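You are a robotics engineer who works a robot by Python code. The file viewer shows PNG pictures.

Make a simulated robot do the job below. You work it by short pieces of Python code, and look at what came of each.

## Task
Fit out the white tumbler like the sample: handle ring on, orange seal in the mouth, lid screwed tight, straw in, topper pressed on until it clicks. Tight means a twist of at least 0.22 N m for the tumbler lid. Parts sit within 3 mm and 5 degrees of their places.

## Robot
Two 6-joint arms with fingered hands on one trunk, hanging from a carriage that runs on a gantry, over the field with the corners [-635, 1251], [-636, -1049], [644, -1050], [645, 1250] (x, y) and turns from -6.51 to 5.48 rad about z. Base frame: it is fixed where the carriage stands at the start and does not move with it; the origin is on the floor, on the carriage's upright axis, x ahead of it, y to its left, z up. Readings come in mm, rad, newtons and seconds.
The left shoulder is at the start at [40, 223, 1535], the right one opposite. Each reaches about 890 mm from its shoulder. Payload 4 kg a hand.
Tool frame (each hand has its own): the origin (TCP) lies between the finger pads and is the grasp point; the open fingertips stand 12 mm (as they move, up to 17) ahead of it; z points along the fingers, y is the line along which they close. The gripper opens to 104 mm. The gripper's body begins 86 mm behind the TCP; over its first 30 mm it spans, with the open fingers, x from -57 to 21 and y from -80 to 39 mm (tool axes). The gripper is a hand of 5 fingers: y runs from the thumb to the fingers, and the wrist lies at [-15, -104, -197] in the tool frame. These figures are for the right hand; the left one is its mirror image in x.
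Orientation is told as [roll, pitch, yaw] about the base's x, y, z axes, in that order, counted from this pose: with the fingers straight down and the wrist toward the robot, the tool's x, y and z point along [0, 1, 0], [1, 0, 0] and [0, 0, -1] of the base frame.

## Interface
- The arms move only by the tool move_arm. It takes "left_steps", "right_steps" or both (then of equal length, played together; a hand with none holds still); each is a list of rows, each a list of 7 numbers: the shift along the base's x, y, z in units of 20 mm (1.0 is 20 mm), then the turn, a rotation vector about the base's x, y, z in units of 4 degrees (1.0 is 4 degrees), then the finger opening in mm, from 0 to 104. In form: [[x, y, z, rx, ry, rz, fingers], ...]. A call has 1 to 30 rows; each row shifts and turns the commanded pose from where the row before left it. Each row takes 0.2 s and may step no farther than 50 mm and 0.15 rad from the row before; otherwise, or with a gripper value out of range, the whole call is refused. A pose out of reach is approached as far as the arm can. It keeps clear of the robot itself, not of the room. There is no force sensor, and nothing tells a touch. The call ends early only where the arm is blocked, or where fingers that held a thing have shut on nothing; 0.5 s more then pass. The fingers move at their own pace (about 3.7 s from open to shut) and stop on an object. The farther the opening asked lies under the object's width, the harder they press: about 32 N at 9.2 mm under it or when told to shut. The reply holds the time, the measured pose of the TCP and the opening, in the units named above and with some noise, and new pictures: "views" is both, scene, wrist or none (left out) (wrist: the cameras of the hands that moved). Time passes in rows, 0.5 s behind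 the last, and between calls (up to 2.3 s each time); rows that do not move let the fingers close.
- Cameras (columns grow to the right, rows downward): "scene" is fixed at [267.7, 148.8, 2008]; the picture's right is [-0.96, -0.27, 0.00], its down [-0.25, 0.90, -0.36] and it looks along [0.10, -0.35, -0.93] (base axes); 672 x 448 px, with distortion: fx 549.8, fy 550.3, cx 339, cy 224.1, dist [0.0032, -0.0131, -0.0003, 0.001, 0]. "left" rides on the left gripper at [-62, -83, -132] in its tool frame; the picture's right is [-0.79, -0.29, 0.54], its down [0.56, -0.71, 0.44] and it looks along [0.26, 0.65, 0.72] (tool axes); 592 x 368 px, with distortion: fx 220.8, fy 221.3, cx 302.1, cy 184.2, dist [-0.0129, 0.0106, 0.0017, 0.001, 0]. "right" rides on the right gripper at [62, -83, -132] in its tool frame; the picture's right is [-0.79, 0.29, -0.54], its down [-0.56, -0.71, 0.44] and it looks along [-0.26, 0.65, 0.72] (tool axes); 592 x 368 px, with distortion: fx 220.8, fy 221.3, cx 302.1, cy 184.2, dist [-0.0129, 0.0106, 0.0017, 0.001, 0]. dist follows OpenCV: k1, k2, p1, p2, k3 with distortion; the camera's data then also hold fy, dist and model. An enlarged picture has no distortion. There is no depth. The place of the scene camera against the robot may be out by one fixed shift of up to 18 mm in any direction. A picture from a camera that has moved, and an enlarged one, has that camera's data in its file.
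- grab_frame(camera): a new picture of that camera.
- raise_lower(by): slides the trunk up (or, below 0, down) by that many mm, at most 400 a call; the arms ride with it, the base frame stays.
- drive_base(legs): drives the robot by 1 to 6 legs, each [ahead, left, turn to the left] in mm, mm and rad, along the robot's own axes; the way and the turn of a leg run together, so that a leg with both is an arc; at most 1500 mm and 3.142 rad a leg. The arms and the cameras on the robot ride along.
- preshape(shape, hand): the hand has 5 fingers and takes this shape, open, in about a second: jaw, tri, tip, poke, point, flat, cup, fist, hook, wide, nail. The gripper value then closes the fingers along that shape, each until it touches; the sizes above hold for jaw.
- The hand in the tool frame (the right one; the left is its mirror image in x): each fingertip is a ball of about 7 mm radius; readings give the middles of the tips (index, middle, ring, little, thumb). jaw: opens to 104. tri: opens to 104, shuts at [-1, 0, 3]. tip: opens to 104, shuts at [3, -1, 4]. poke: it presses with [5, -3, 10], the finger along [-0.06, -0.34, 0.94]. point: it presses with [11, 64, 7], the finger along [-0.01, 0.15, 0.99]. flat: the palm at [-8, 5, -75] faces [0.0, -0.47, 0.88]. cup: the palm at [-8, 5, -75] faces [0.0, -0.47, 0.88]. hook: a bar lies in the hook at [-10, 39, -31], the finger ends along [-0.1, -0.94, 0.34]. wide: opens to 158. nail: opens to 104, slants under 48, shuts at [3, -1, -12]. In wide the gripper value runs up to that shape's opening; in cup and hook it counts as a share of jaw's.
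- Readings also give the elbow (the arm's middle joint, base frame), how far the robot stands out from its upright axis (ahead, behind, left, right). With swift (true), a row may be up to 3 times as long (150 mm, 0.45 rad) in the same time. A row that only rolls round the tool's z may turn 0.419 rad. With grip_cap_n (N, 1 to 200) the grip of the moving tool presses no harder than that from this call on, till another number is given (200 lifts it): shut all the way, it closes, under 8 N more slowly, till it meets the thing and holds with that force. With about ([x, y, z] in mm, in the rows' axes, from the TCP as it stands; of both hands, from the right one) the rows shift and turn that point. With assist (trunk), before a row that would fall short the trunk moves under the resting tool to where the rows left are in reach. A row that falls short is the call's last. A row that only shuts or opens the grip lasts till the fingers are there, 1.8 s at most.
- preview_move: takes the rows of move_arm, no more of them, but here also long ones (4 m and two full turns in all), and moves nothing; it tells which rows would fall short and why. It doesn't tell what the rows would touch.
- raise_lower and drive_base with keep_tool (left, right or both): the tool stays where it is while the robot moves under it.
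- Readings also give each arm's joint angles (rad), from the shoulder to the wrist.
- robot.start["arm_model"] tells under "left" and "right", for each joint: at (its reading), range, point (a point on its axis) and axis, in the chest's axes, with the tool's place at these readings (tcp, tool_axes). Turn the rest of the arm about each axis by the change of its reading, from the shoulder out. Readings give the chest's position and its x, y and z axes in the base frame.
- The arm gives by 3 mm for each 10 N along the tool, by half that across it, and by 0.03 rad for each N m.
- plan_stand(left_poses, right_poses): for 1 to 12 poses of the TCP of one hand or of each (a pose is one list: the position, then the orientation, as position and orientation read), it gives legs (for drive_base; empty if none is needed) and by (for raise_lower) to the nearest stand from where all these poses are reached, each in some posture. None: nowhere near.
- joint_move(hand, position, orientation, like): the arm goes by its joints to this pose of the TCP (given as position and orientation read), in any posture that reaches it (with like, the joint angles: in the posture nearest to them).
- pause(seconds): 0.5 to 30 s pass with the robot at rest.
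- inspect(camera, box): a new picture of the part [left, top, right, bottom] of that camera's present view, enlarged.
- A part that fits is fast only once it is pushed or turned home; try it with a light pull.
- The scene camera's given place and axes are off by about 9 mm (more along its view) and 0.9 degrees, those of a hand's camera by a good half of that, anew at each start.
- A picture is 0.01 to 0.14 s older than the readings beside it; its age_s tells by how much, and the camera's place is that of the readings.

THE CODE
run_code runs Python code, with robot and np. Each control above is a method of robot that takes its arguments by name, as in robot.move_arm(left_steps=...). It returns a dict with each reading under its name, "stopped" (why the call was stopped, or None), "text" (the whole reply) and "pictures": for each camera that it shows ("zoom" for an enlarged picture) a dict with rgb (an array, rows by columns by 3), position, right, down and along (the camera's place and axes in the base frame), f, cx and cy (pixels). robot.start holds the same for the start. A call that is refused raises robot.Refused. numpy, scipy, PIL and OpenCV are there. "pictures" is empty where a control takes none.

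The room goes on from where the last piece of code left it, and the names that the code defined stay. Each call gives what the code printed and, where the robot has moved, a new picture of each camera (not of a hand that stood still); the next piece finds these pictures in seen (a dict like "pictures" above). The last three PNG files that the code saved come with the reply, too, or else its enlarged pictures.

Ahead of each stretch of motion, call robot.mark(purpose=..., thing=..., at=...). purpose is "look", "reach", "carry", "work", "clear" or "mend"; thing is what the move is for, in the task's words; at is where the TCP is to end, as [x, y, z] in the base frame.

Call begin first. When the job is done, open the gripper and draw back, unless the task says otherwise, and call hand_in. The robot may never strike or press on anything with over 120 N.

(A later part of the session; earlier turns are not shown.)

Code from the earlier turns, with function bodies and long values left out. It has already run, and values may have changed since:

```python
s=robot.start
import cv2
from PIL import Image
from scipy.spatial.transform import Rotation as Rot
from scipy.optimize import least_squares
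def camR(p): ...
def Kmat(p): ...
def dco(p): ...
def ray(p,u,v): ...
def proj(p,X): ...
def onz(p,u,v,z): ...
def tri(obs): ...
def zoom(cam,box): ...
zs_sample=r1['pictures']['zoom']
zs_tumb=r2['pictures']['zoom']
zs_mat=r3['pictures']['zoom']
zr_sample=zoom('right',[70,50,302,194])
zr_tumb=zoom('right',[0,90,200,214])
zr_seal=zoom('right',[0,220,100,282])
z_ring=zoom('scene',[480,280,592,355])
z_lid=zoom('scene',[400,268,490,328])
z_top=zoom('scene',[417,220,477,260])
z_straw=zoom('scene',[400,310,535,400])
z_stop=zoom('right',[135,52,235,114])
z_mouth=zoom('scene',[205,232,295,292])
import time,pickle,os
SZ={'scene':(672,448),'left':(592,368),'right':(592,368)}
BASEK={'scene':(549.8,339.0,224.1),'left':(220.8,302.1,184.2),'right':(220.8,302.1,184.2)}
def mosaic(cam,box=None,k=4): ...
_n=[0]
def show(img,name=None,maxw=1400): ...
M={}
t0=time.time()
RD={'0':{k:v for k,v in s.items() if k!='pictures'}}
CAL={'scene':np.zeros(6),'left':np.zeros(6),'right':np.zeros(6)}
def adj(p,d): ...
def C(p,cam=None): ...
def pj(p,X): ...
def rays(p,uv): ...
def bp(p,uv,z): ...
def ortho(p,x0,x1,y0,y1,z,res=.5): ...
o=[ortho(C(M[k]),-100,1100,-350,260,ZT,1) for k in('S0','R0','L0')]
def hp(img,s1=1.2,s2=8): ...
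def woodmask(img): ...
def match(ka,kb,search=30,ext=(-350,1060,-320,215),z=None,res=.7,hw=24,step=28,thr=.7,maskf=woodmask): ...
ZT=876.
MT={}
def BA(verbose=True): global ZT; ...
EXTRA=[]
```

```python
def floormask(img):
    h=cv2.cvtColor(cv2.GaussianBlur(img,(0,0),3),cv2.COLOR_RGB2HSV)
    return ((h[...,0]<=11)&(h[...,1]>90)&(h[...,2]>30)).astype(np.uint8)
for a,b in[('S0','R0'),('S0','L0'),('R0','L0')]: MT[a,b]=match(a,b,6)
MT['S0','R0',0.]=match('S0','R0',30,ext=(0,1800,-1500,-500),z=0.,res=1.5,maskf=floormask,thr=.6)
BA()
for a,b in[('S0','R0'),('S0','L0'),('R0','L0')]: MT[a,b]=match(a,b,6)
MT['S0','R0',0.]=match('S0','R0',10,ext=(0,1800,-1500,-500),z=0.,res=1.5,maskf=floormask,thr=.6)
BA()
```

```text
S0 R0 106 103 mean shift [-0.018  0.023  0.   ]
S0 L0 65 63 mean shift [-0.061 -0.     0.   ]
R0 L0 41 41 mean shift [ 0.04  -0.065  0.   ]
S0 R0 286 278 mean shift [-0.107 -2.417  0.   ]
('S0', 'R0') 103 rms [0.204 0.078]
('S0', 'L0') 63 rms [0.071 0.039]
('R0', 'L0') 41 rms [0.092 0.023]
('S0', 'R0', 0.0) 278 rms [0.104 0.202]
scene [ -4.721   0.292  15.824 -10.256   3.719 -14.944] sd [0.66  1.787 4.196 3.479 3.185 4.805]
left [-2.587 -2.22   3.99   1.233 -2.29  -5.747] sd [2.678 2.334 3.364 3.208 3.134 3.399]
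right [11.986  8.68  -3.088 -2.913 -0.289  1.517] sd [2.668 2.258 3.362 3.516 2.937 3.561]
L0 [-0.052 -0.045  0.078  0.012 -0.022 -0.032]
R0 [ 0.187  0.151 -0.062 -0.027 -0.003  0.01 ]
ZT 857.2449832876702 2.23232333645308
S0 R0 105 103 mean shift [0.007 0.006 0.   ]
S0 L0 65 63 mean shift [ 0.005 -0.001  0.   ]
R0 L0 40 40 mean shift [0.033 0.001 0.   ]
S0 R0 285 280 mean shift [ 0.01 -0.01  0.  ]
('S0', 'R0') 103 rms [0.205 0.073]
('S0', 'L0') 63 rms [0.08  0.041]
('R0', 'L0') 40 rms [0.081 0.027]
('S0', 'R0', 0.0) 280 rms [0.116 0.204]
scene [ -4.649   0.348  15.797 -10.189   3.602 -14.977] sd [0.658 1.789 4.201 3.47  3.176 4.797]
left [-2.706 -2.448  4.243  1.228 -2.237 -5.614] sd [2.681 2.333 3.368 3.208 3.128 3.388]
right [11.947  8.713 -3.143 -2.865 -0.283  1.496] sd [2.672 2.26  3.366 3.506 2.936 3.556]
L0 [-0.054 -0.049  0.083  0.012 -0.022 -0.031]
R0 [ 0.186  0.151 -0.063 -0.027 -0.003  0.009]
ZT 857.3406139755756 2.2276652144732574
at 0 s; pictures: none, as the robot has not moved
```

```python
from scipy.ndimage import map_coordinates
for p in(zs_sample,zs_tumb,zs_mat,z_ring,z_lid,z_top,z_straw,z_mouth): p['cam']='scene'
for p in(zr_sample,zr_tumb,zr_seal,z_stop): p['cam']='right'
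def circ(c,r,n=None,N=90,a0=0,a1=360):
    t=np.radians(np.linspace(a0,a1,N,endpoint=(a1-a0)<360))
    if n is None: e1,e2=np.array([1.,0,0]),np.array([0,1.,0])
    else:
        n=np.array(n,float);n=n/np.linalg.norm(n); e1=np.array([1.,0,0])-n*n[0]
        if np.linalg.norm(e1)<.2: e1=np.array([0,1.,0])-n*n[1]
        e1/=np.linalg.norm(e1); e2=np.cross(n,e1)
    return np.array(c,float)+r*(np.outer(np.cos(t),e1)+np.outer(np.sin(t),e2))
def overlay(p,curves,crop=None,k=1,cols=None):
    img=np.array(p['rgb']).copy(); o=np.zeros(2)
    if crop is not None:
        if np.isscalar(crop):
            uv=np.vstack([pj(p,c) for c in curves]); crop=[*(uv.min(0)-crop),*(uv.max(0)+crop)]
        l,t,r,b=[int(v) for v in crop]; l=max(l,0);t=max(t,0); img=img[t:b,l:r]; o=np.array([l,t])
    img=cv2.resize(img,None,fx=k,fy=k,interpolation=cv2.INTER_CUBIC)
    cols=cols or [(255,0,0),(0,255,0),(0,120,255),(255,0,255),(0,255,255),(255,255,0)]
    for i,c in enumerate(curves):
        for u in (pj(p,c)-o+.5)*k-.5:
            if abs(u).max()<1e4: cv2.circle(img,(int(u[0]*8),int(u[1]*8)),8,cols[i%len(cols)],-1,cv2.LINE_AA,3)
    return img
def fit2(P):
    A=np.c_[2*P[:,:2],np.ones(len(P))];x=np.linalg.lstsq(A,(P[:,:2]**2).sum(1),rcond=None)[0]; return np.array([x[0],x[1],np.sqrt(x[2]+x[0]**2+x[1]**2)])
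def fitcirc_pts(obs,x0):
    f=lambda x:np.concatenate([np.linalg.norm(bp(p,np.array(uv,float),x[2])[:,:2]-x[:2],axis=1)-x[3] for p,uv in obs])
    s_=least_squares(f,x0,loss='soft_l1',f_scale=.2); return s_.x,np.median(abs(s_.fun))
def edges(p,P,w=6,sign=0,chan=None,minq=4,sig=.8):
    uv=pj(p,P); t=np.gradient(uv,axis=0); n=np.c_[t[:,1],-t[:,0]]; n/=np.linalg.norm(n,axis=1)[:,None]
    if ((uv-uv.mean(0))*n).sum()<0: n=-n
    img=np.asarray(p['rgb']); H,W=img.shape[:2]
    l,t_=np.maximum(uv.min(0)-w-8,0).astype(int); r,b=np.minimum(uv.max(0)+w+8,[W,H]).astype(int)
    if r<=l or b<=t_: return np.zeros((0,2))
    g=img[t_:b,l:r].astype(np.float32)@np.array(chan if chan is not None else [1/3]*3,np.float32); g=cv2.GaussianBlur(g,(0,0),sig)
    ss=np.arange(-w,w+.01,.25); out=[]
    for a,b_ in zip(uv,n):
        q=a+ss[:,None]*b_
        if q.min()<2 or q[:,0].max()>W-3 or q[:,1].max()>H-3: continue
        d=np.gradient(map_coordinates(g,[q[:,1]-t_,q[:,0]-l],order=1))*4; d=np.convolve(d,np.ones(5)/5,'same'); d=abs(d) if sign==0 else d*sign
        i=d.argmax()
        if d[i]>minq and 2<i<len(ss)-3: out.append(q[i])
    return np.array(out).reshape(-1,2)
a,b=C(z_mouth),C(zr_tumb)
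rim,e=fitcirc_pts([(a,[(164,170),(300,42),(435,170),(300,300)]),(b,[(20,23),(100,42),(156,97),(130,138),(30,161)])],[520,-100,1050,35]);print('rim',rim,e)
sho,e=fitcirc_pts([(a,[(172,240),(310,345),(462,200),(430,115)]),(b,[(165,102),(183,135),(150,178),(40,206)])],[520,-100,1030,40]);print('shoulder',sho,e)
a2,b2=C(zs_sample),C(zr_sample)
slid,e=fitcirc_pts([(a2,[(122,150),(215,70),(296,145),(205,222)]),(b2,[(215,105),(255,71),(354,138),(318,172),(250,152)])],[680,-220,1070,40]);print('sample lid',slid,e)
print('base',fit2(bp(C(zs_tumb),np.array([(190,355),(240,372),(300,350),(328,295)],float),ZT)))
print('seal',fit2(bp(C(zs_tumb),np.array([(458,328),(527,261),(595,328),(527,395)],float),ZT+4)),fit2(bp(C(zs_tumb),np.array([(470,328),(527,273),(583,328),(527,383)],float),ZT+4)))
show(np.hstack([overlay(a,[circ(rim[:3],rim[3]),circ(sho[:3],sho[3])])[:373],overlay(b,[circ(rim[:3],rim[3]),circ(sho[:3],sho[3])])]))
```

```text
rim [ 525.884  -97.123 1056.829   33.468] 0.08640339277620512
shoulder [ 525.745  -96.672 1029.868   36.843] 0.14236186010513663
sample lid [ 683.823 -200.199 1090.662   40.021] 0.18969615937450612
base [525.724 -97.182  36.416]
seal [ 402.277 -115.544   29.813] [ 402.253 -115.457   24.531]
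at 0 s; pictures: v005_img.png
```

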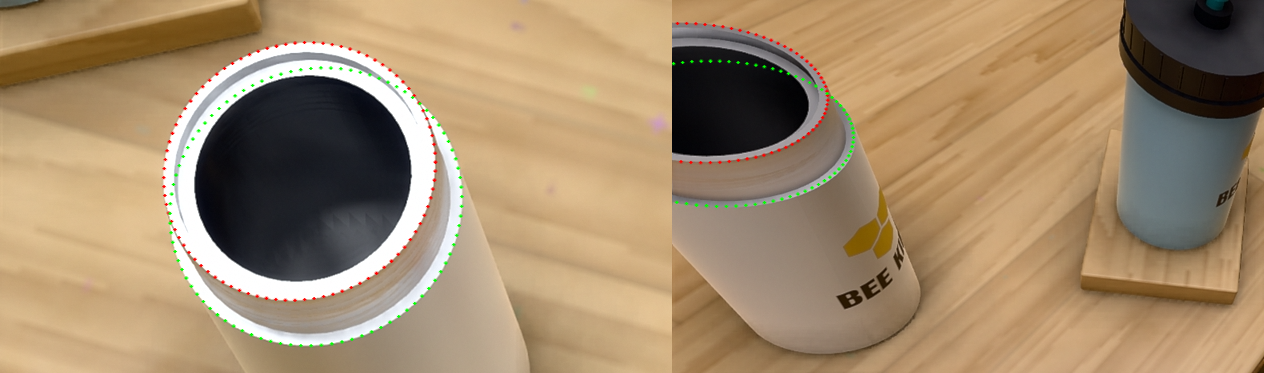

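```python
x,e=fitcirc_pts([(a,[(175,165),(300,52),(390,85),(215,85)]),(b,[(20,29),(100,49),(147,95),(120,135),(30,155)])],[520,-100,1050,31]);print('rim in',x,e)
x,e=fitcirc_pts([(a,[(194,180),(303,75),(411,175),(303,281)]),(b,[(20,46),(100,64),(137,108),(120,135)])],[520,-100,1050,28]);print('ledge in',x,e)
def axz(p,uv,c):
    d=rays(p,np.array(uv,float));o=p['position'];t=((np.array(c[:2])-o[:2])@d[:,:2].T)/(d[:,:2]**2).sum(1);P=o+d*t[:,None];return np.c_[P[:,2],np.linalg.norm(P[:,:2]-c[:2],axis=1)]
def oncyl(p,uv,c,r):
    d=rays(p,np.array(uv,float));o=p['position'];q=o[:2]-c[:2];A=(d[:,:2]**2).sum(1);B=d[:,:2]@q;t=(-B-np.sqrt(np.maximum(B*B-A*(q@q-r*r),0)))/A;P=o+d*t[:,None]
    return np.c_[np.degrees(np.arctan2(P[:,1]-c[1],P[:,0]-c[0])),P[:,2]]
print('logo white B',oncyl(b,[(165,296),(172,246)],rim,36.6)); print('logo sample B',oncyl(b2,[(294,270)],slid,36.6))
print('sample lid bottom, ring top, ring bottom',oncyl(b2,[(275,166),(272,183),(271,187),(269,200)],slid,40.5))
c3=C(z_stop)
print('boss',oncyl(c3,[(290,260),(287,280)],slid,9.5),axz(c3,[(254,245),(329,250)],slid))
print('bead',axz(c3,[(272,207),(327,213)],slid),'straw',axz(c3,[(289,175),(323,180)],slid))
print('topper',axz(c3,[(259,117),(368,152),(265,80),(375,115),(328,57)],slid),oncyl(c3,[(305,167),(310,132)],slid,12))
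print('tri top',tri([(a2,170,76),(c3,328,57)]))
zs2=zoom('scene',[135,148,235,214]);zs2['cam']='scene'
zr2=zoom('right',[130,90,230,152]);zr2['cam']='right'
zr3=zoom('right',[125,135,225,197]);zr3['cam']='right'
print('board',bp(a2,np.array([(212,431),(439,383)],float),ZT),bp(b2,np.array([(179,349),(310,362)],float),ZT))
```

```text
rim in [ 526.388  -97.596 1057.027   30.334] 0.12676943292512988
ledge in [ 525.997  -97.107 1050.693   26.916] 0.046850708028550514
logo white B [[-115.459  932.615]
 [ -96.457  976.16 ]]
logo sample B [[-111.831  959.676]]
sample lid bottom, ring top, ring bottom [[-156.151 1089.513]
 [-155.997 1073.202]
 [-156.183 1069.111]
 [-155.831 1055.727]]
boss [[-148.824 1100.761]
 [-147.424 1093.192]] [[1092.769    8.384]
 [1100.162    9.36 ]]
bead [[1108.014    5.785]
 [1112.614    6.971]] straw [[1120.463    3.298]
 [1122.891    4.459]]
topper [[1135.199   11.9  ]
 [1137.337   13.001]
 [1146.513   11.87 ]
 [1149.071   12.598]
 [1159.475    0.154]] [[-153.287 1135.292]
 [-155.159 1146.184]]
tri top (array([ 682.94 , -200.387, 1159.697]), [0.5246613459875449, 0.5246613459874965])
board [[ 716.162 -125.915  857.341]
 [ 604.632 -188.847  857.341]] [[ 605.409 -188.436  857.341]
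 [ 656.02  -276.733  857.341]]
at 0 s; pictures: 093_zoom.png, 094_zoom.png, 095_zoom.png
```

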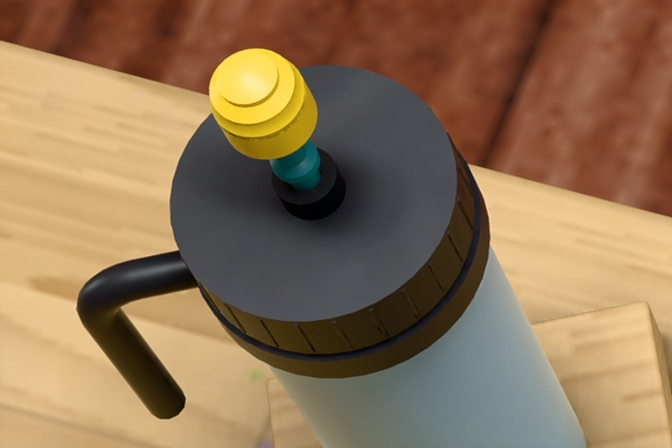

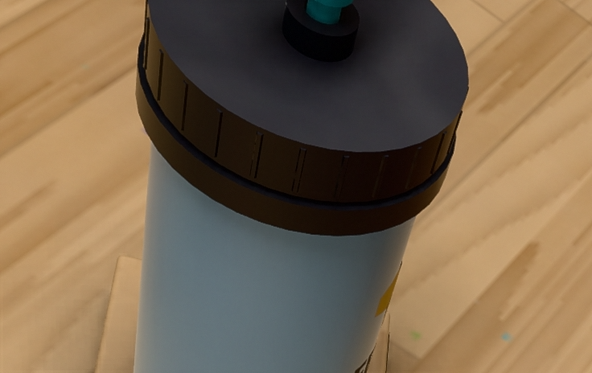

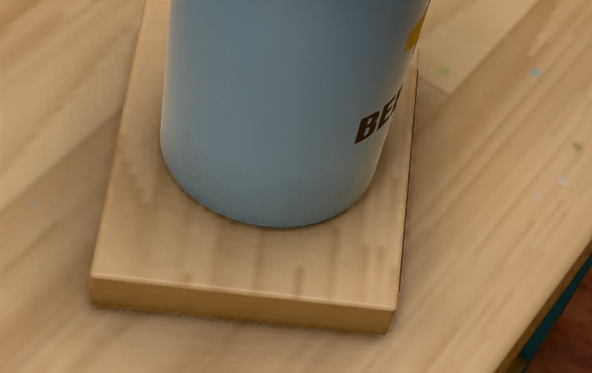

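```python
A2,B2,B3=C(zs2),C(zr2),C(zr3)
print('board top',axz(B3,[(91,274)],[605,-188.6]),axz(B3,[(396,307)],[656,-276.7]))
print('logo B sample',oncyl(B3,[(360,121),(355,144)],slid,36.6),'white',oncyl(b,[(165,294),(172,310)],rim,36.6))
print('ring bottom',fitcirc_pts([(A2,[(230,343),(330,378),(430,340),(488,250)]),(B2,[(145,130),(220,203),(340,236),(415,216)])],[684,-200,1060,42]))
print('ring top',fitcirc_pts([(A2,[(240,339),(330,360),(430,315),(483,230)]),(B2,[(141,85),(220,174),(340,209),(430,188)])],[684,-200,1060,42]))
print('lid bottom',fitcirc_pts([(A2,[(240,331),(330,354),(430,308),(477,230)]),(B2,[(147,80),(220,167),(340,203),(425,183)])],[684,-200,1060,42]))
P=bp(A2,np.array([(187,268),(100,290)],float),1064);print(P,np.degrees(np.arctan2(*(P[:,:2]-slid[:2]).T[::-1])),np.linalg.norm(P[:,:2]-slid[:2],axis=1))
print(axz(A2,[(168,405)],P[1]))
print('lid',fit2(bp(C(z_lid),np.array([(181,210),(322,72),(463,210),(322,349)],float),ZT+23)),fit2(bp(C(z_lid),np.array([(296,200),(328,168),(361,200),(328,231)],float),ZT+31)),fit2(bp(C(z_lid),np.array([(311.5,200),(328,183),(345,200),(328,216)],float),ZT+31)))
print('straw',bp(C(z_straw),np.array([(35,116),(116,144),(194,172),(524,288),(637,325),(350,216),(343,236),(200,152),(190,191)],float),ZT+15))
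print('topper',fit2(bp(C(z_top),np.array([(258,235),(280,280),(325,294),(370,275)],float),ZT)))
print('ring',fit2(bp(C(z_ring),np.array([(335,78),(265,106),(238,180),(265,252),(303,283)],float),ZT+14)),fit2(bp(C(z_ring),np.array([(333,96),(280,118),(257,180),(275,236),(305,263)],float),ZT+14)),bp(C(z_ring),np.array([(316,385)],float),ZT+8))
AM=s['arm_model']
R0t=np.array([[0,1,0],[1,0,0],[0,0,-1.]]).T
def rpy2R(o): return Rot.from_euler('xyz',o).as_matrix()@R0t
def R2rpy(R): return Rot.from_matrix(R@R0t.T).as_euler('xyz')
def rod(a,t):
    K=np.array([[0,-a[2],a[1]],[a[2],0,-a[0]],[-a[1],a[0],0]]);return np.eye(3)+np.sin(t)*K+(1-np.cos(t))*K@K
JI=[0,1,3,4,5,6]
ARM={h:dict(at=np.array(AM[h]['at'])[JI],rng=np.array(AM[h]['range'])[JI],pt=np.array(AM[h]['point'])[JI],ax=np.array([np.array(AM[h]['axis'][i])/np.linalg.norm(AM[h]['axis'][i]) for i in JI]),tcp=np.array(AM[h]['tcp']),R=np.array(AM[h]['tool_axes']).T) for h in AM}
def fk(h,q,full=False):
    m=ARM[h];R=np.eye(3);t=np.zeros(3);ps=[];ax=[]
    for i in range(6):
        ps.append(R@m['pt'][i]+t);ax.append(R@m['ax'][i])
        Ri=rod(m['ax'][i],q[i]-m['at'][i]); t=t+R@(m['pt'][i]-Ri@m['pt'][i]);R=R@Ri
    p=R@m['tcp']+t
    return (p,R@m['R'],np.array(ps),np.array(ax)) if full else (p,R@m['R'])
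def ik(h,p,R,q0,it=40):
    q=np.array(q0,float);m=ARM[h]
    for _ in range(it):
        pp,RR,ps,ax=fk(h,q,True); e=np.r_[(p-pp)/300,cv2.Rodrigues(R@RR.T)[0][:,0]]
        if np.linalg.norm(e)<1e-4: break
        J=np.r_[np.cross(ax,pp-ps).T/300,ax.T]; dq=np.linalg.solve(J.T@J+1e-3*np.eye(6),J.T@e); dq*=min(1,.5/abs(dq).max())
        q=np.clip(q+dq,m['rng'][:,0],m['rng'][:,1])
    return q,np.linalg.norm(e)
print(fk('right',np.zeros(6),True))
```

```text
board top [[881.909   0.145]] [[879.685   2.842]]
logo B sample [[-109.664  957.925]
 [-108.495  941.345]] white [[-114.806  934.728]
 [-116.526  914.834]]
ring bottom (array([ 685.425, -200.2  , 1055.457,   42.192]), np.float64(0.18692498046208783))
ring top (array([ 684.667, -200.471, 1068.791,   42.34 ]), np.float64(0.22499738737835884))
lid bottom (array([ 684.526, -200.403, 1069.129,   40.489]), np.float64(0.2614530865155267))
[[ 721.354 -177.526 1064.   ]
 [ 742.317 -164.077 1064.   ]] [31.137 31.697] [43.848 68.748]
[[986.886   4.237]]
lid [ 137.982 -177.223   40.204] [ 137.757 -178.009    9.155] [ 137.822 -177.977    4.757]
straw [[192.024 -80.376 872.341]
 [156.866 -78.66  872.341]
 [123.152 -76.602 872.341]
 [-16.705 -69.028 872.341]
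 [-63.495 -67.553 872.341]
 [ 57.405 -77.317 872.341]
 [ 58.559 -68.53  872.341]
 [122.56  -85.365 872.341]
 [123.036 -68.521 872.341]]
topper [ 157.209 -308.729   12.448]
ring [ -63.93  -204.286   39.955] [ -63.908 -204.386   33.336] [[ -64.866 -133.61   865.341]]
(array([   4.73 , -270.659, -873.267]), array([[-0.   ,  0.799, -0.602],
       [ 1.   , -0.   , -0.   ],
       [-0.   , -0.602, -0.799]]), array([[  40.   , -152.3  ,    0.   ],
       [  40.   , -223.   ,    0.   ],
       [  70.28 , -223.052, -344.101],
       [  40.032, -223.059, -442.928],
       [  39.993, -285.599, -652.899],
       [  40.073, -285.624, -707.939]]), array([[ 0., -1.,  0.],
       [-1.,  0.,  0.],
       [ 0., -1.,  0.],
       [-0., -0., -1.],
       [-0., -1.,  0.],
       [-0., -0., -1.]]))
at 0 s; pictures: none, as the robot has not moved
```

```python
def qof(r,h): return np.array(r[h+'_joint angles'])[JI]
def pose(r,h): return np.array(r[h+'_position'],float),rpy2R(r[h+'_orientation'])
def chest(r): return np.array(r['chest position'],float),np.array(r['chest axes'],float).T
p,R=pose(s,'right'); cp,cR=chest(s)
_,_,ps,ax=fk('right',qof(s,'right'),True)
tips=p+np.array(s['right_fingertips'])@R.T
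cam=C(M['R0'])['position']
S=C(M['S0'])
show(overlay(S,[tips,ps+cp,circ(cam,20),circ(ps[4]+cp,40,ax[4]),circ(ps[4]+cp-ax[4]*62.5,40,ax[4]),circ(ps[4]+cp-ax[4]*100,40,ax[4])]+[circ(t,7,N=20) for t in tips],crop=[1000,0,2150,400],k=1.2))
show(overlay(S,[circ(t,7,N=20) for t in tips]+[circ(cam,20)],crop=[1020,0,1520,300],k=2.8))
Rr=C(M['R0'])
show(overlay(Rr,[circ(t,7,t-Rr['position'],N=30) for t in tips],crop=[950,450,1750,1350],k=1))
```

```text
at 0 s; pictures: v006_img.png, v007_img.png, v008_img.png
```

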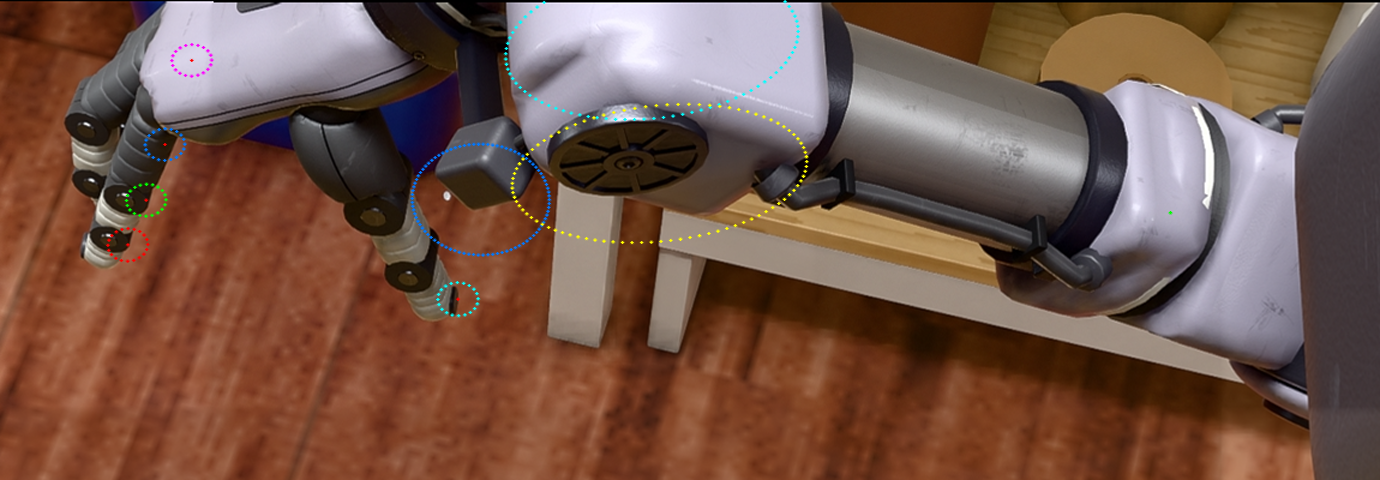

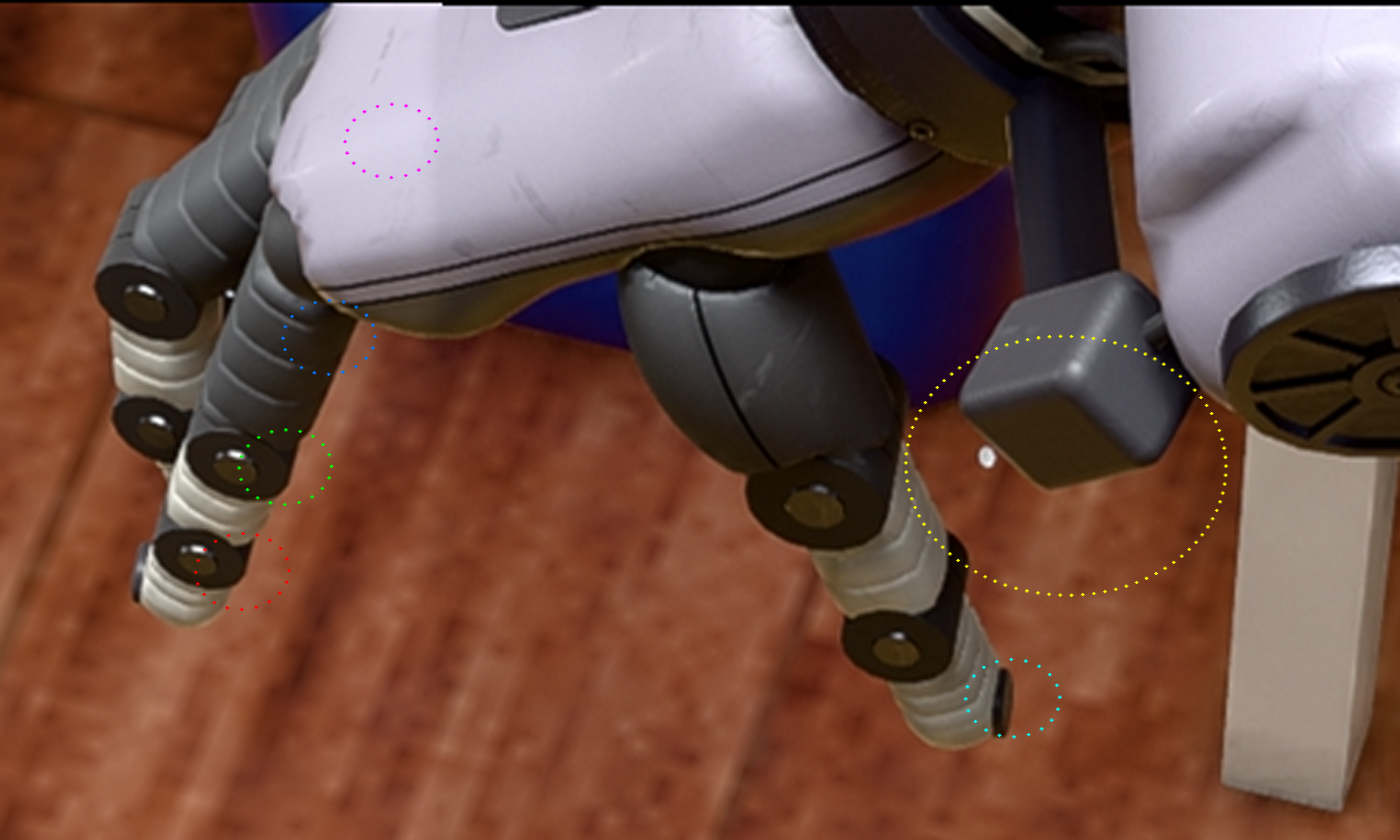

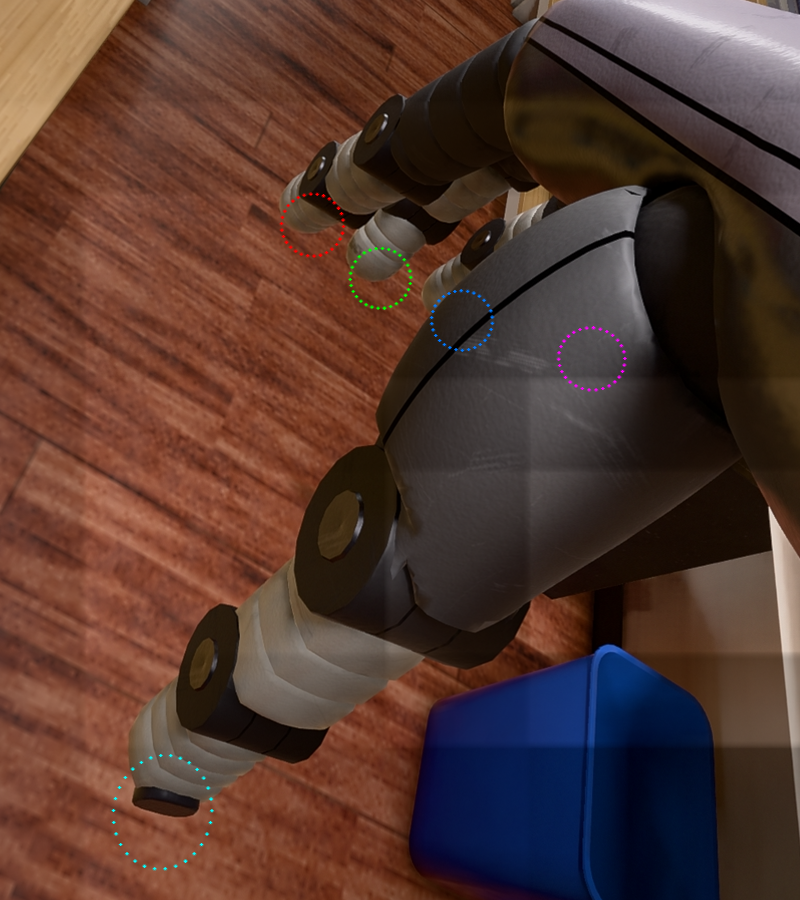

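```python
d2r=np.pi/180
def Rz(a): return rod([0,0,1.],a*d2r)
def Rx(a): return rod([1.,0,0],a*d2r)
def Ry(a): return rod([0,1.,0],a*d2r)
def Rdown(yaw): return Rz(yaw)@R0t
def Rside(az,xup,pitch=0):
    z=np.array([np.cos(az*d2r)*np.cos(pitch*d2r),np.sin(az*d2r)*np.cos(pitch*d2r),-np.sin(pitch*d2r)])
    x=np.array([0,0,1.])*xup; x=x-z*(x@z); x/=np.linalg.norm(x); return np.array([x,np.cross(z,x),z]).T
def toch(st,p,R):
    Q=Rz(st[2]).T; return Q@(np.array(p,float)-[st[0],st[1],st[3]]),Q@R
rng=np.random.default_rng(0)
def allik(h,st,p,R,n=25):
    p,R=toch(st,p,R);m=ARM[h]['rng'];out=[]
    for i in range(n):
        q,e=ik(h,p,R,m[:,0]+rng.random(6)*(m[:,1]-m[:,0]),60)
        if e<1e-3 and not any(abs(q-o).max()<.1 for o in out): out.append(q)
    return out
def margin(h,q): m=ARM[h]['rng'];return np.minimum(q-m[:,0],m[:,1]-q).min()
def smin(h,q):
    pp,RR,ps,ax=fk(h,q,True);return np.linalg.svd(np.r_[np.cross(ax,ps[4]-ps).T/300,ax.T])[1][-1]
TC=np.array([525.8,-97.1])
hold=(np.r_[TC,ZT+75],Rside(190,-1,12))
t0=time.time();resu=[]
for hd in(-110,-95,-80,-65):
  for fw in(330,390,450,510):
    for lat in(-160,-120,-80,-40):
      for zc in(1420,1470,1520):
        c=np.r_[TC,0]-Rz(hd)@[fw,lat,0]; st=(c[0],c[1],hd,zc)
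        ql,e=ik('left',*toch(st,*hold),[.3,0,.7,2.2,-1.,-.5]); 
        if e>1e-3: ql,e=ik('left',*toch(st,*hold),[.3,0,.7,-2.2,-1.,.5])
        if e>1e-3 or margin('left',ql)<.08: continue
        q0,e=ik('right',*toch(st,np.r_[TC,1060],Rdown(hd+45)),[.4,0,1.6,0,-1.3,0])
        if e>1e-3 or margin('right',q0)<.08: continue
        lim=[]
        for sg in(1,-1):
            q=q0;y=45
            while abs(y)<250:
                q2,e=ik('right',*toch(st,np.r_[TC,1060],Rdown(hd+y+sg*10)),q,12)
                if e>1e-3 or margin('right',q2)<.08: break
                q=q2;y+=sg*10
            lim.append(y)
        resu.append((lim[0]-lim[1],hd,fw,lat,zc,lim,c[:2].round(),ql.round(2)))
resu.sort(key=lambda r:-r[0])
for r in resu[:25]: print(r)
print(time.time()-t0,len(resu))
```

```text
(70, -80, 510, -160, 1470, [85, 15], array([595., 433.]), array([ 0.34, -0.3 ,  0.76,  1.53, -0.69, -0.62]))
(60, -95, 450, -160, 1520, [85, 25], array([724., 337.]), array([ 0.16, -0.31,  0.71,  2.08, -0.59, -1.17]))
(60, -80, 450, -160, 1520, [85, 25], array([605., 374.]), array([ 0.33, -0.26,  0.52,  1.83, -0.75, -0.98]))
(50, -80, 390, -160, 1520, [85, 35], array([616., 315.]), array([ 0.03, -0.32,  0.96,  1.58, -0.75, -0.77]))
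(50, -80, 510, -120, 1470, [85, 35], array([555., 426.]), array([ 0.27, -0.25,  0.9 ,  1.48, -0.75, -0.51]))
(50, -65, 330, -160, 1520, [85, 35], array([531., 270.]), array([-0.01, -0.31,  1.03,  1.36, -0.99, -0.65]))
(50, -65, 390, -160, 1520, [85, 35], array([506., 324.]), array([ 0.23, -0.27,  0.73,  1.48, -0.95, -0.73]))
(50, -65, 450, -160, 1470, [75, 25], array([481., 378.]), array([ 0.27, -0.3 ,  0.87,  1.33, -0.95, -0.49]))
(40, -110, 450, -120, 1520, [85, 45], array([792., 285.]), array([ 0.04, -0.29,  0.78,  2.53, -0.55, -1.53]))
(40, -95, 450, -120, 1520, [85, 45], array([685., 341.]), array([ 0.07, -0.27,  0.9 ,  1.91, -0.58, -0.96]))
(40, -80, 450, -120, 1520, [85, 45], array([566., 367.]), array([ 0.22, -0.22,  0.76,  1.69, -0.78, -0.78]))
(40, -65, 510, -160, 1420, [65, 25], array([455., 433.]), array([ 0.39, -0.31,  0.88,  1.26, -0.96, -0.34]))
(20, -65, 510, -120, 1420, [65, 45], array([419., 416.]), array([ 0.35, -0.25,  0.98,  1.27, -1.02, -0.29]))
1.7761597633361816 13
at 0 s; pictures: none, as the robot has not moved
```

```python
for fw,lat,zc in[(450,-160,1520),(450,-160,1620)]:
    hd=-90;c=np.r_[TC,0]-Rz(hd)@[fw,lat,0]; st=(c[0],c[1],hd,zc);print(st)
    for y in range(-120,181,30):
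        print(y,[q.round(2) for q in allik('right',st,np.r_[TC,1060],Rdown(hd+y),20)])
```

```text
(np.float64(685.8), np.float64(352.9), -90, 1520)
-120 []
-90 [array([ 0.15, -0.4 ,  1.79,  2.05,  1.8 , -1.86])]
-60 []
-30 [array([-0.08, -0.19,  2.05,  2.68,  1.37, -2.74])]
0 []
30 [array([ 0.  ,  0.22,  1.85, -2.63,  1.27,  2.68]), array([-0.  , -0.23,  1.98,  0.11, -1.43, -0.58])]
60 [array([ 0.1 , -0.07,  1.91,  0.48, -1.65, -0.92]), array([ 0.12,  0.26,  1.65, -2.34,  1.42,  2.13])]
90 [array([ 0.27,  0.22,  1.44, -2.27,  1.7 ,  1.63]), array([ 0.25, -0.02,  1.74,  0.67, -1.91, -1.31])]
120 [array([ 0.42,  0.15,  1.25, -2.42,  1.99,  1.15])]
150 []
180 []
(np.float64(685.8), np.float64(352.9), -90, 1620)
-120 [array([ 0.36, -0.23,  1.22,  2.37,  1.93, -1.08]), array([ 0.39, -0.39,  0.88, -0.82, -1.78,  2.36])]
-90 [array([ 0.16, -0.3 ,  1.48,  2.2 ,  1.65, -1.6 ])]
-60 [array([-0.  , -0.27,  1.67,  2.31,  1.33, -2.08])]
-30 [array([-0.09, -0.14,  1.76,  2.68,  1.1 , -2.58])]
0 [array([-0.1 , -0.32,  1.65, -0.3 , -0.91, -0.03])]
30 [array([-0.03,  0.16,  1.55, -2.61,  0.98,  2.49]), array([-0.04, -0.17,  1.71,  0.18, -1.12, -0.61])]
60 [array([ 0.08, -0.05,  1.63,  0.51, -1.38, -1.07]), array([ 0.09,  0.2 ,  1.36, -2.33,  1.19,  1.9 ])]
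90 [array([ 0.24, -0.02,  1.44,  0.63, -1.65, -1.51]), array([ 0.26,  0.18,  1.14, -2.32,  1.48,  1.41])]
120 [array([ 0.41, -0.07,  1.18,  0.53, -1.88, -1.97]), array([ 0.43,  0.13,  0.91, -2.49,  1.73,  0.95])]
150 [array([ 0.57,  0.06,  0.75, -2.79,  1.89,  0.49])]
180 [array([ 0.61, -0.24,  0.72, -0.08, -1.98, -2.95])]
at 0 s; pictures: none, as the robot has not moved
```

```python
def turnrange(h,st,z=1058,mg=.06,seeds=None):
    sg0=1 if h=='right' else -1; best=(0,)
    for y0,seed in seeds or [(45*sg0,[.2,0,1.6,.3,-1.3,-.6])]:
        q0,e=ik(h,*toch(st,np.r_[TC,z],Rdown(st[2]+y0)),seed)
        if e>1e-3 or margin(h,q0)<mg: continue
        lim=[]
        for sg in(1,-1):
            q=q0;y=y0
            while abs(y)<250:
                q2,e=ik(h,*toch(st,np.r_[TC,z],Rdown(st[2]+y+sg*10)),q,15)
                if e>1e-3 or margin(h,q2)<mg: break
                q=q2;y+=sg*10
            lim.append(y)
        best=max(best,(lim[0]-lim[1],lim))
    return best
def search(hh,beta,pitch,ht,hds):
    ht_=(np.r_[TC,ZT+ht],Rside(beta+180,-1 if hh=='left' else 1,pitch)); ho='right' if hh=='left' else 'left'; sg=-1 if hh=='left' else 1; resu=[]
    for hd in hds:
      for fw in(250,310,370,430,490,550,610):
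        for lat in(240,210,180,150):
          for zc in(1420,1470,1520,1570,1620):
            c=np.r_[TC,0]-Rz(hd)@[fw,lat*sg,0]; st=(c[0],c[1],hd,zc)
            if c[0]>640: continue
            ql,e=ik(hh,*toch(st,*ht_),[.3,-.2,.7,1.5,-.8,-.6],25)
            if e>1e-3 or margin(hh,ql)<.04 or ql[2]<.35: continue
            resu.append((turnrange(ho,st),hd,fw,lat*sg,zc,c[:2].round(),ql.round(2)))
    resu.sort(key=lambda r:-r[0][0]); print(hh,beta,pitch,ht)
    for r in resu[:5]: print('  ',r)
search('left',10,12,80,(-90,-75,-60,-45))
search('left',15,8,120,(-90,-75,-60,-45))
search('right',190,35,110,(-110,-95,-80,-65))
search('left',150,35,110,(20,35,50,65))
for fw in(450,550,650):
  for lat in(-220,-300,-380):
    c=np.r_[TC,0]-Rz(-70)@[fw,lat,0];print(fw,lat,turnrange('right',(c[0],c[1],-70,1620)))
```

```text
left 10 12 80
   ((100, [105, 5]), -60, 250, -210, 1570, array([583., 224.]), array([ 0.14, -0.33,  0.49,  1.58, -0.97, -1.1 ]))
   ((90, [95, 5]), -60, 370, -210, 1520, array([523., 328.]), array([ 0.33, -0.34,  0.51,  1.48, -0.94, -0.84]))
   ((90, [95, 5]), -45, 310, -210, 1520, array([455., 271.]), array([ 0.32, -0.36,  0.53,  1.27, -1.12, -0.78]))
   ((80, [95, 15]), -75, 310, -180, 1570, array([619., 249.]), array([ 0.09, -0.29,  0.59,  1.81, -0.86, -1.14]))
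   ((80, [85, 5]), -75, 490, -180, 1470, array([573., 423.]), array([ 0.32, -0.34,  0.79,  1.43, -0.75, -0.57]))
left 15 8 120
   ((130, [105, -25]), -75, 610, -180, 1420, array([542., 539.]), array([ 0.66, -0.32,  0.52,  1.59, -0.66, -0.52]))
   ((120, [125, 5]), -75, 610, -150, 1420, array([513., 531.]), array([ 0.56, -0.29,  0.73,  1.45, -0.7 , -0.35]))
   ((110, [105, -5]), -75, 370, -210, 1570, array([633., 315.]), array([ 0.2 , -0.33,  0.51,  1.94, -0.81, -1.16]))
   ((100, [95, -5]), -75, 490, -180, 1520, array([573., 423.]), array([ 0.4 , -0.3 ,  0.55,  1.8 , -0.74, -0.86]))
   ((100, [95, -5]), -75, 550, -180, 1470, array([557., 481.]), array([ 0.46, -0.32,  0.67,  1.59, -0.69, -0.59]))
right 190 35 110
   ((140, [-5, -145]), -95, 550, 150, 1520, array([424., 464.]), array([ 0.64, -0.33,  0.47,  1.04, -0.69, -0.5 ]))
   ((110, [-5, -115]), -95, 490, 150, 1570, array([419., 404.]), array([ 0.47, -0.33,  0.57,  1.07, -0.68, -0.61]))
   ((100, [-15, -115]), -110, 370, 150, 1620, array([511., 302.]), array([ 0.34, -0.32,  0.55,  1.07, -0.87, -0.84]))
   ((100, [-15, -115]), -95, 370, 150, 1620, array([409., 285.]), array([ 0.1 , -0.36,  0.89,  1.02, -0.72, -0.68]))
   ((90, [-15, -105]), -110, 430, 150, 1570, array([532., 358.]), array([ 0.39, -0.34,  0.69,  0.94, -0.95, -0.63]))
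left 150 35 110
   ((130, [125, -5]), 65, 430, -180, 1620, array([ 181., -411.]), array([ 0.36, -0.36,  0.46,  1.43, -0.46, -0.97]))
   ((110, [125, 15]), 35, 430, -150, 1620, array([  88., -221.]), array([ 0.09, -0.35,  0.67,  2.6 , -0.27, -1.91]))
   ((110, [125, 15]), 65, 430, -150, 1620, array([ 208., -423.]), array([ 0.24, -0.35,  0.7 ,  1.2 , -0.53, -0.74]))
450 -220 (270, [125, -145])
450 -300 (270, [125, -145])
450 -380 (320, [155, -165])
550 -220 (200, [95, -105])
550 -300 (200, [85, -115])
550 -380 (180, [65, -115])
650 -220 (100, [45, -55])
650 -300 (0,)
650 -380 (0,)
at 0 s; pictures: none, as the robot has not moved
```

```python
Lc=C(M['L0']);k=M['L0']['rgb'].shape[1]/1400
print('bench foot',bp(Lc,np.array([(815,815),(820,840)])*k,0),'top edge z850',bp(Lc,np.array([(478,250),(480,850)])*k,850))
print('own table foot',bp(Lc,np.array([(1000,470)])*k,0))
print('table corners',bp(C(M['S0']),np.array([(143,286),(0,745),(1150,548)])*M['S0']['rgb'].shape[1]/1400,ZT))
BAR=np.array([-65,-134.])
pick=(np.r_[BAR,ZT+73],Rside(-95,1,11))
resu=[]
for hd in(-90,-75,-60,-45):
  for fw in(300,380,460,540,620):
    for lat in(-50,50,150):
      for zc in(1300,1350,1400,1450):
        c=np.r_[BAR,0]-Rz(hd)@[fw,lat,0]; st=(c[0],c[1],hd,zc)
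        q,e=ik('left',*toch(st,*pick),[.3,0,1.2,1.3,-.8,-2.8],30)
        if e<1e-3: resu.append((round(margin('left',q),2),hd,fw,lat,zc,c[:2].round(),q.round(2)))
resu.sort(key=lambda r:-r[0])
for zc in(1300,1350,1400,1450):
    for r in [r for r in resu if r[4]==zc][:7]: print(r)
place=(np.r_[TC+70*np.array([np.cos(25*d2r),np.sin(25*d2r)]),ZT+117],Rside(200,-1,-11))
for st in[(523,328,-60,1350),(523,328,-60,1450),(573,423,-75,1350),(573,423,-75,1450),(500,400,-65,1350)]:
    print(st,[q.round(2) for q in allik('left',st,*place)])
```

```text
bench foot [[599.596 922.415   0.   ]
 [557.957 930.398   0.   ]] top edge z850 [[1862.917  907.139  850.   ]
 [ 618.253  889.137  850.   ]]
own table foot [[1051.081  189.378    0.   ]]
table corners [[1089.547 -310.643  857.341]
 [ 987.697  203.97   857.341]
 [ -79.554 -326.138  857.341]]
(np.float64(0.47), -90, 540, 150, 1300, array([-215.,  406.]), array([-0.09,  0.06,  2.01,  1.09, -0.86, -2.4 ]))
(np.float64(0.47), -75, 540, 150, 1300, array([-350.,  349.]), array([ 0.01,  0.25,  1.89,  1.43, -1.03, -2.54]))
(np.float64(0.45), -90, 620, 150, 1300, array([-215.,  486.]), array([ 0.14,  0.05,  1.75,  1.1 , -0.87, -2.44]))
(np.float64(0.41), -60, 460, 50, 1300, array([-338.,  239.]), array([-0.08,  0.02,  2.02,  1.33, -1.34, -2.6 ]))
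(np.float64(0.39), -75, 460, 150, 1300, array([-329.,  272.]), array([-0.23,  0.33,  2.12,  1.47, -0.93, -2.53]))
(np.float64(0.39), -75, 620, 150, 1300, array([-370.,  426.]), array([ 0.26,  0.19,  1.6 ,  1.42, -1.08, -2.61]))
(np.float64(0.37), -60, 540, 50, 1300, array([-378.,  309.]), array([ 0.15,  0.02,  1.76,  1.34, -1.34, -2.63]))
(np.float64(0.43), -90, 540, 150, 1350, array([-215.,  406.]), array([-0.09,  0.08,  1.87,  1.22, -0.8 , -2.57]))
(np.float64(0.4), -90, 460, 150, 1350, array([-215.,  326.]), array([-0.33,  0.1 ,  2.07,  1.25, -0.76, -2.6 ]))
(np.float64(0.38), -90, 620, 150, 1350, array([-215.,  486.]), array([ 0.14,  0.06,  1.6 ,  1.24, -0.81, -2.62]))
(np.float64(0.3), -75, 540, 50, 1350, array([-253.,  375.]), array([ 0.02, -0.09,  1.76,  1.19, -1.08, -2.7 ]))
(np.float64(0.29), -90, 380, 150, 1350, array([-215.,  246.]), array([-0.57,  0.15,  2.22,  1.35, -0.69, -2.71]))
(np.float64(0.29), -75, 460, 50, 1350, array([-232.,  297.]), array([-0.21, -0.11,  1.99,  1.18, -1.1 , -2.72]))
(np.float64(0.29), -75, 460, 150, 1350, array([-329.,  272.]), array([-0.22,  0.29,  1.97,  1.55, -0.94, -2.71]))
(np.float64(0.22), -90, 540, 150, 1400, array([-215.,  406.]), array([-0.07,  0.09,  1.7 ,  1.38, -0.76, -2.78]))
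(np.float64(0.19), -90, 460, 150, 1400, array([-215.,  326.]), array([-0.3 ,  0.12,  1.9 ,  1.42, -0.72, -2.81]))
(np.float64(0.19), -90, 540, 50, 1400, array([-115.,  406.]), array([-0.07, -0.2 ,  1.68,  1.11, -0.78, -2.82]))
(np.float64(0.17), -90, 620, 150, 1400, array([-215.,  486.]), array([ 0.17,  0.08,  1.42,  1.4 , -0.77, -2.84]))
(np.float64(0.16), -90, 620, 50, 1400, array([-115.,  486.]), array([ 0.18, -0.16,  1.4 ,  1.17, -0.73, -2.84]))
(np.float64(0.13), -90, 460, 50, 1400, array([-115.,  326.]), array([-0.3 , -0.24,  1.88,  1.13, -0.83, -2.87]))
(np.float64(0.13), -75, 460, 50, 1400, array([-232.,  297.]), array([-0.19, -0.08,  1.82,  1.29, -1.04, -2.87]))
(523, 328, -60, 1350) [array([-0.17, -0.4 ,  1.26, -1.56,  1.11,  2.65])]
(523, 328, -60, 1450) [array([-0.04, -0.28,  1.21,  1.66, -1.1 , -0.41]), array([ 0.01, -0.32,  0.73, -1.29,  1.15,  2.26])]
(573, 423, -75, 1350) [array([-0.05, -0.37,  1.56,  1.45, -0.85, -0.1 ]), array([-0.01, -0.38,  1.12, -1.33,  0.86,  2.5 ])]
(573, 423, -75, 1450) [array([ 0.14, -0.23,  0.99,  1.94, -0.89, -0.6 ]), array([ 0.2 , -0.32,  0.53, -0.97,  1.01,  2.06])]
(500, 400, -65, 1350) [array([-0.  , -0.34,  1.53,  1.44, -1.01, -0.03]), array([ 0.04, -0.33,  1.08, -1.42,  1.  ,  2.62])]
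at 0 s; pictures: none, as the robot has not moved
```

```python
LAST=dict(s)
def upd(r):
    global LAST
    LAST={**LAST,**{k:v for k,v in r.items() if k!='pictures'}}; return r
def brief(r=None):
    r=r or LAST
    print('t',r['t'],'stopped',r['stopped'],'base',r['robot x, y, heading'],'chest',r['chest position'])
    for h in('left','right'): print(h,r[h+'_position'],r[h+'_orientation'],r[h+'_opening'],r[h+'_shape'],qof(r,h))
def leg_to(x,y,hd):
    cp,cR=chest(LAST); h0=np.degrees(np.arctan2(cR[1,0],cR[0,0])); th=(hd-h0)*d2r
    v=Rz(-(h0+hd)/2)@[x-cp[0],y-cp[1],0]/np.sinc(th/2/np.pi); return [float(v[0]),float(v[1]),float(th)]
robot.mark(purpose='reach',thing='handle ring',at=[-65,-134,930])
lg=leg_to(-125,430,-90);print(lg)
r=upd(robot.drive_base(legs=[lg]));print(r['text'])
```

```text
[-436.3672195836223, 238.91812130550383, -1.5707963267948966]
t: 4.4
left_position: [295.8, -163.3, 1127.8]
left_orientation: [0.0, 0.0, -1.57]
left_opening: 103.6
left_shape: jaw
left_fingertips: [[-10.5, 57.9, 3.2], [9.8, 58.8, 3.9], [30.7, 59.2, 0.1], [54.7, 55.2, -17.6], [-0.4, -59.1, 2.4]]
left_joint angles: [0.389, 0.4, 0.0, 1.501, 0.407, -1.25, -0.028]
left_elbow: [229.4, 239.1, 1250.2]
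right_position: [-536.2, -58.0, 1268.8]
right_orientation: [-0.001, -0.001, -1.569]
right_opening: 103.6
right_shape: jaw
right_fingertips: [[11.2, 58.5, 2.9], [-10.0, 59.0, 4.2], [-31.3, 58.7, -0.7], [-55.3, 55.2, -18.0], [1.1, -59.1, 1.7]]
right_joint angles: [0.168, 0.799, 0.0, 2.161, 0.689, -1.532, 0.41]
right_elbow: [-597.3, 316.8, 1305.5]
trunk travel left (down, up): [-708.0, 92.0]
robot x, y, heading: [-128.9, 430.4, -1.566]
stands out: [668.0, 94.0, 487.0, 550.0]
chest position: [-130.5, 428.8, 1534.9]
chest axes: [[0.0005, -1.0, -0.0001], [1.0, 0.0005, -0.0001], [0.0001, -0.0001, 1.0]]
cut short: leg 1
at 4 s; pictures: scene, right, left
```

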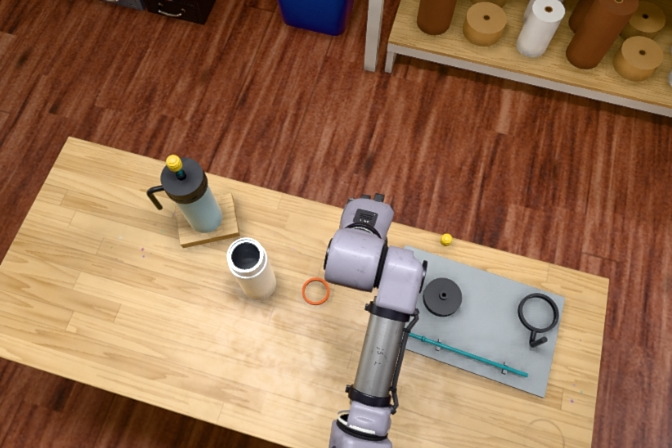

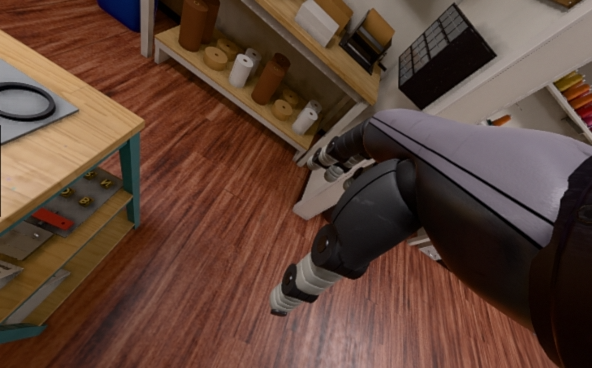

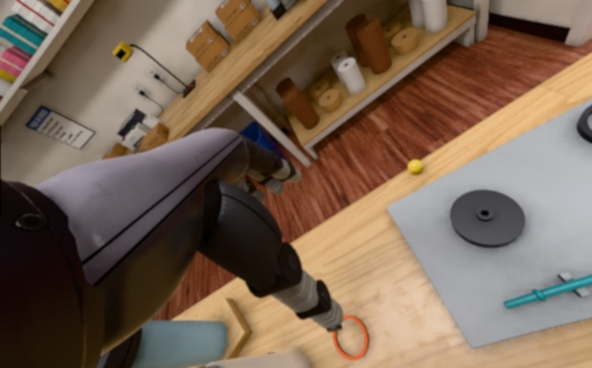

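```python
M['S1']=mosaic('scene',[200,0,672,448],4); M['R1']=mosaic('right',[0,0,330,368],4); M['L1']=mosaic('left',[130,0,592,368],4)
RD['1']=dict(LAST)
MT['S0','L1']=match('S0','L1',15)
MT['S1','R1']=match('S1','R1',15)
MT['S1','R1',0.]=match('S1','R1',30,ext=(-1200,600,-1500,-100),z=0.,res=1.5,maskf=floormask,thr=.6)
MT['S1','L1',0.]=match('S1','L1',30,ext=(-1200,1000,-1500,-500),z=0.,res=1.5,maskf=floormask,thr=.6)
BA()
```

```text
S0 L1 36 31 mean shift [-6.73   1.525  0.   ]
S1 R1 16 15 mean shift [-7.218  0.782  0.   ]
S1 R1 471 470 mean shift [-7.537  0.328  0.   ]
S1 L1 446 436 mean shift [-8.859 -0.141  0.   ]
('S0', 'R0') 103 rms [0.206 0.075]
('S0', 'L0') 63 rms [0.082 0.05 ]
('R0', 'L0') 40 rms [0.08 0.03]
('S0', 'R0', 0.0) 280 rms [0.12  0.204]
('S0', 'L1') 31 rms [0.295 0.115]
('S1', 'R1') 15 rms [0.397 0.05 ]
('S1', 'R1', 0.0) 470 rms [0.26  0.136]
('S1', 'L1', 0.0) 436 rms [0.171 0.188]
scene [ -4.817   0.059  14.732  -8.558   7.152 -18.005] sd [0.449 1.438 3.515 0.78  2.109 4.244]
left [-2.773 -2.295  2.92  -1.268  0.544 -6.722] sd [2.18  1.856 2.792 2.161 2.061 1.636]
right [12.578  8.415 -3.966 -5.738 -0.495 -2.647] sd [2.176 1.804 2.798 3.099 2.367 2.173]
L0 [-0.648 -0.426  0.646 -0.077  0.142 -0.323]
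L1 [ 0.584  0.377 -0.579  0.065 -0.136  0.28 ]
R0 [ 0.158 -0.232  0.008  0.034 -0.055  0.273]
R1 [ 0.033  0.385 -0.086 -0.081  0.05  -0.293]
ZT 858.3976158336529 2.0672528672485257
at 4 s; pictures: 145_zoom.png, 146_zoom.png, 147_zoom.png
```

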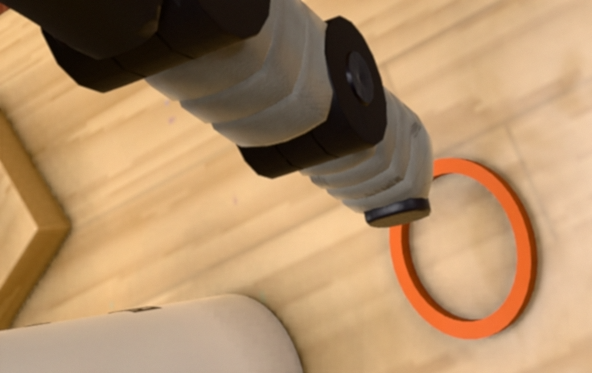

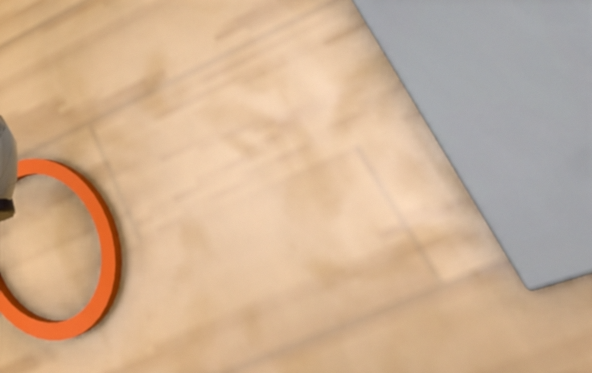

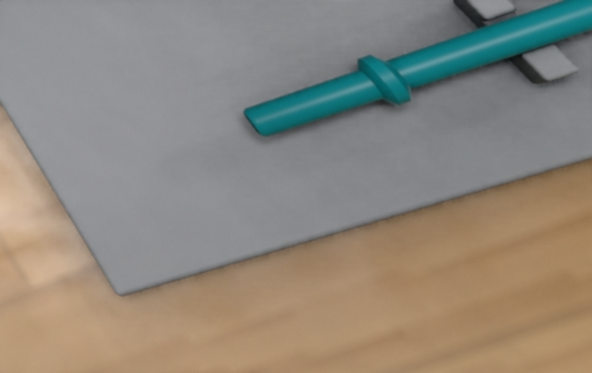

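```python
for st_ in '01':
    for h,k in(('left','L'),('right','R')):
        p,R=pose(RD[st_],h);m=M[k+st_];cp,cR=chest(RD[st_]);pf,Rf=fk(h,qof(RD[st_],h))
        print(st_,h,R.T@(m['position']-p),(camR(m)@R)[2],m['position'],'fk-read',cp+cR@pf-p)
zr_ring=zoom('right',[0,55,100,160]);zr_ring['cam']='right'
zs_ring=zoom('scene',[490,286,590,353]);zs_ring['cam']='scene'
print(zr_ring['rgb'].shape)
show(zr_ring);show(zs_ring)
cp,cR=chest(LAST);_,_,ps,ax=fk('left',qof(LAST,'left'),True);ps=ps@cR.T+cp;ax=ax@cR.T
show(overlay(C(M['S1']),[ps[3:],circ(ps[4],42,ax[4]),circ(ps[4]-ax[4]*32,42,ax[4]),circ(ps[4]+ax[4]*32,42,ax[4]),circ(ps[4]+ax[4]*92,42,ax[4])],crop=150,k=1.5))
```

```text
0 left [ -60.651  -82.261 -132.939] [0.259 0.647 0.717] [ 510.5  363.8 1259.1] fk-read [0.47  0.374 0.89 ]
0 right [  61.8  -82.5 -132.2] [-0.257  0.648  0.717] [ 404.3 -345.9 1400.6] fk-read [ 1.043  0.827 -0.176]
1 left [ -60.733  -83.948 -132.3  ] [0.258 0.648 0.717] [ 235.   -79.4 1260.1] fk-read [-1.15  -0.097 -1.07 ]
1 right [  61.317  -82.858 -132.044] [-0.258  0.647  0.718] [-474.9   25.1 1400.7] fk-read [-1.056 -0.52  -0.784]
(373, 592, 3)
at 4 s; pictures: v009_img.png, v010_img.png, v011_img.png
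```

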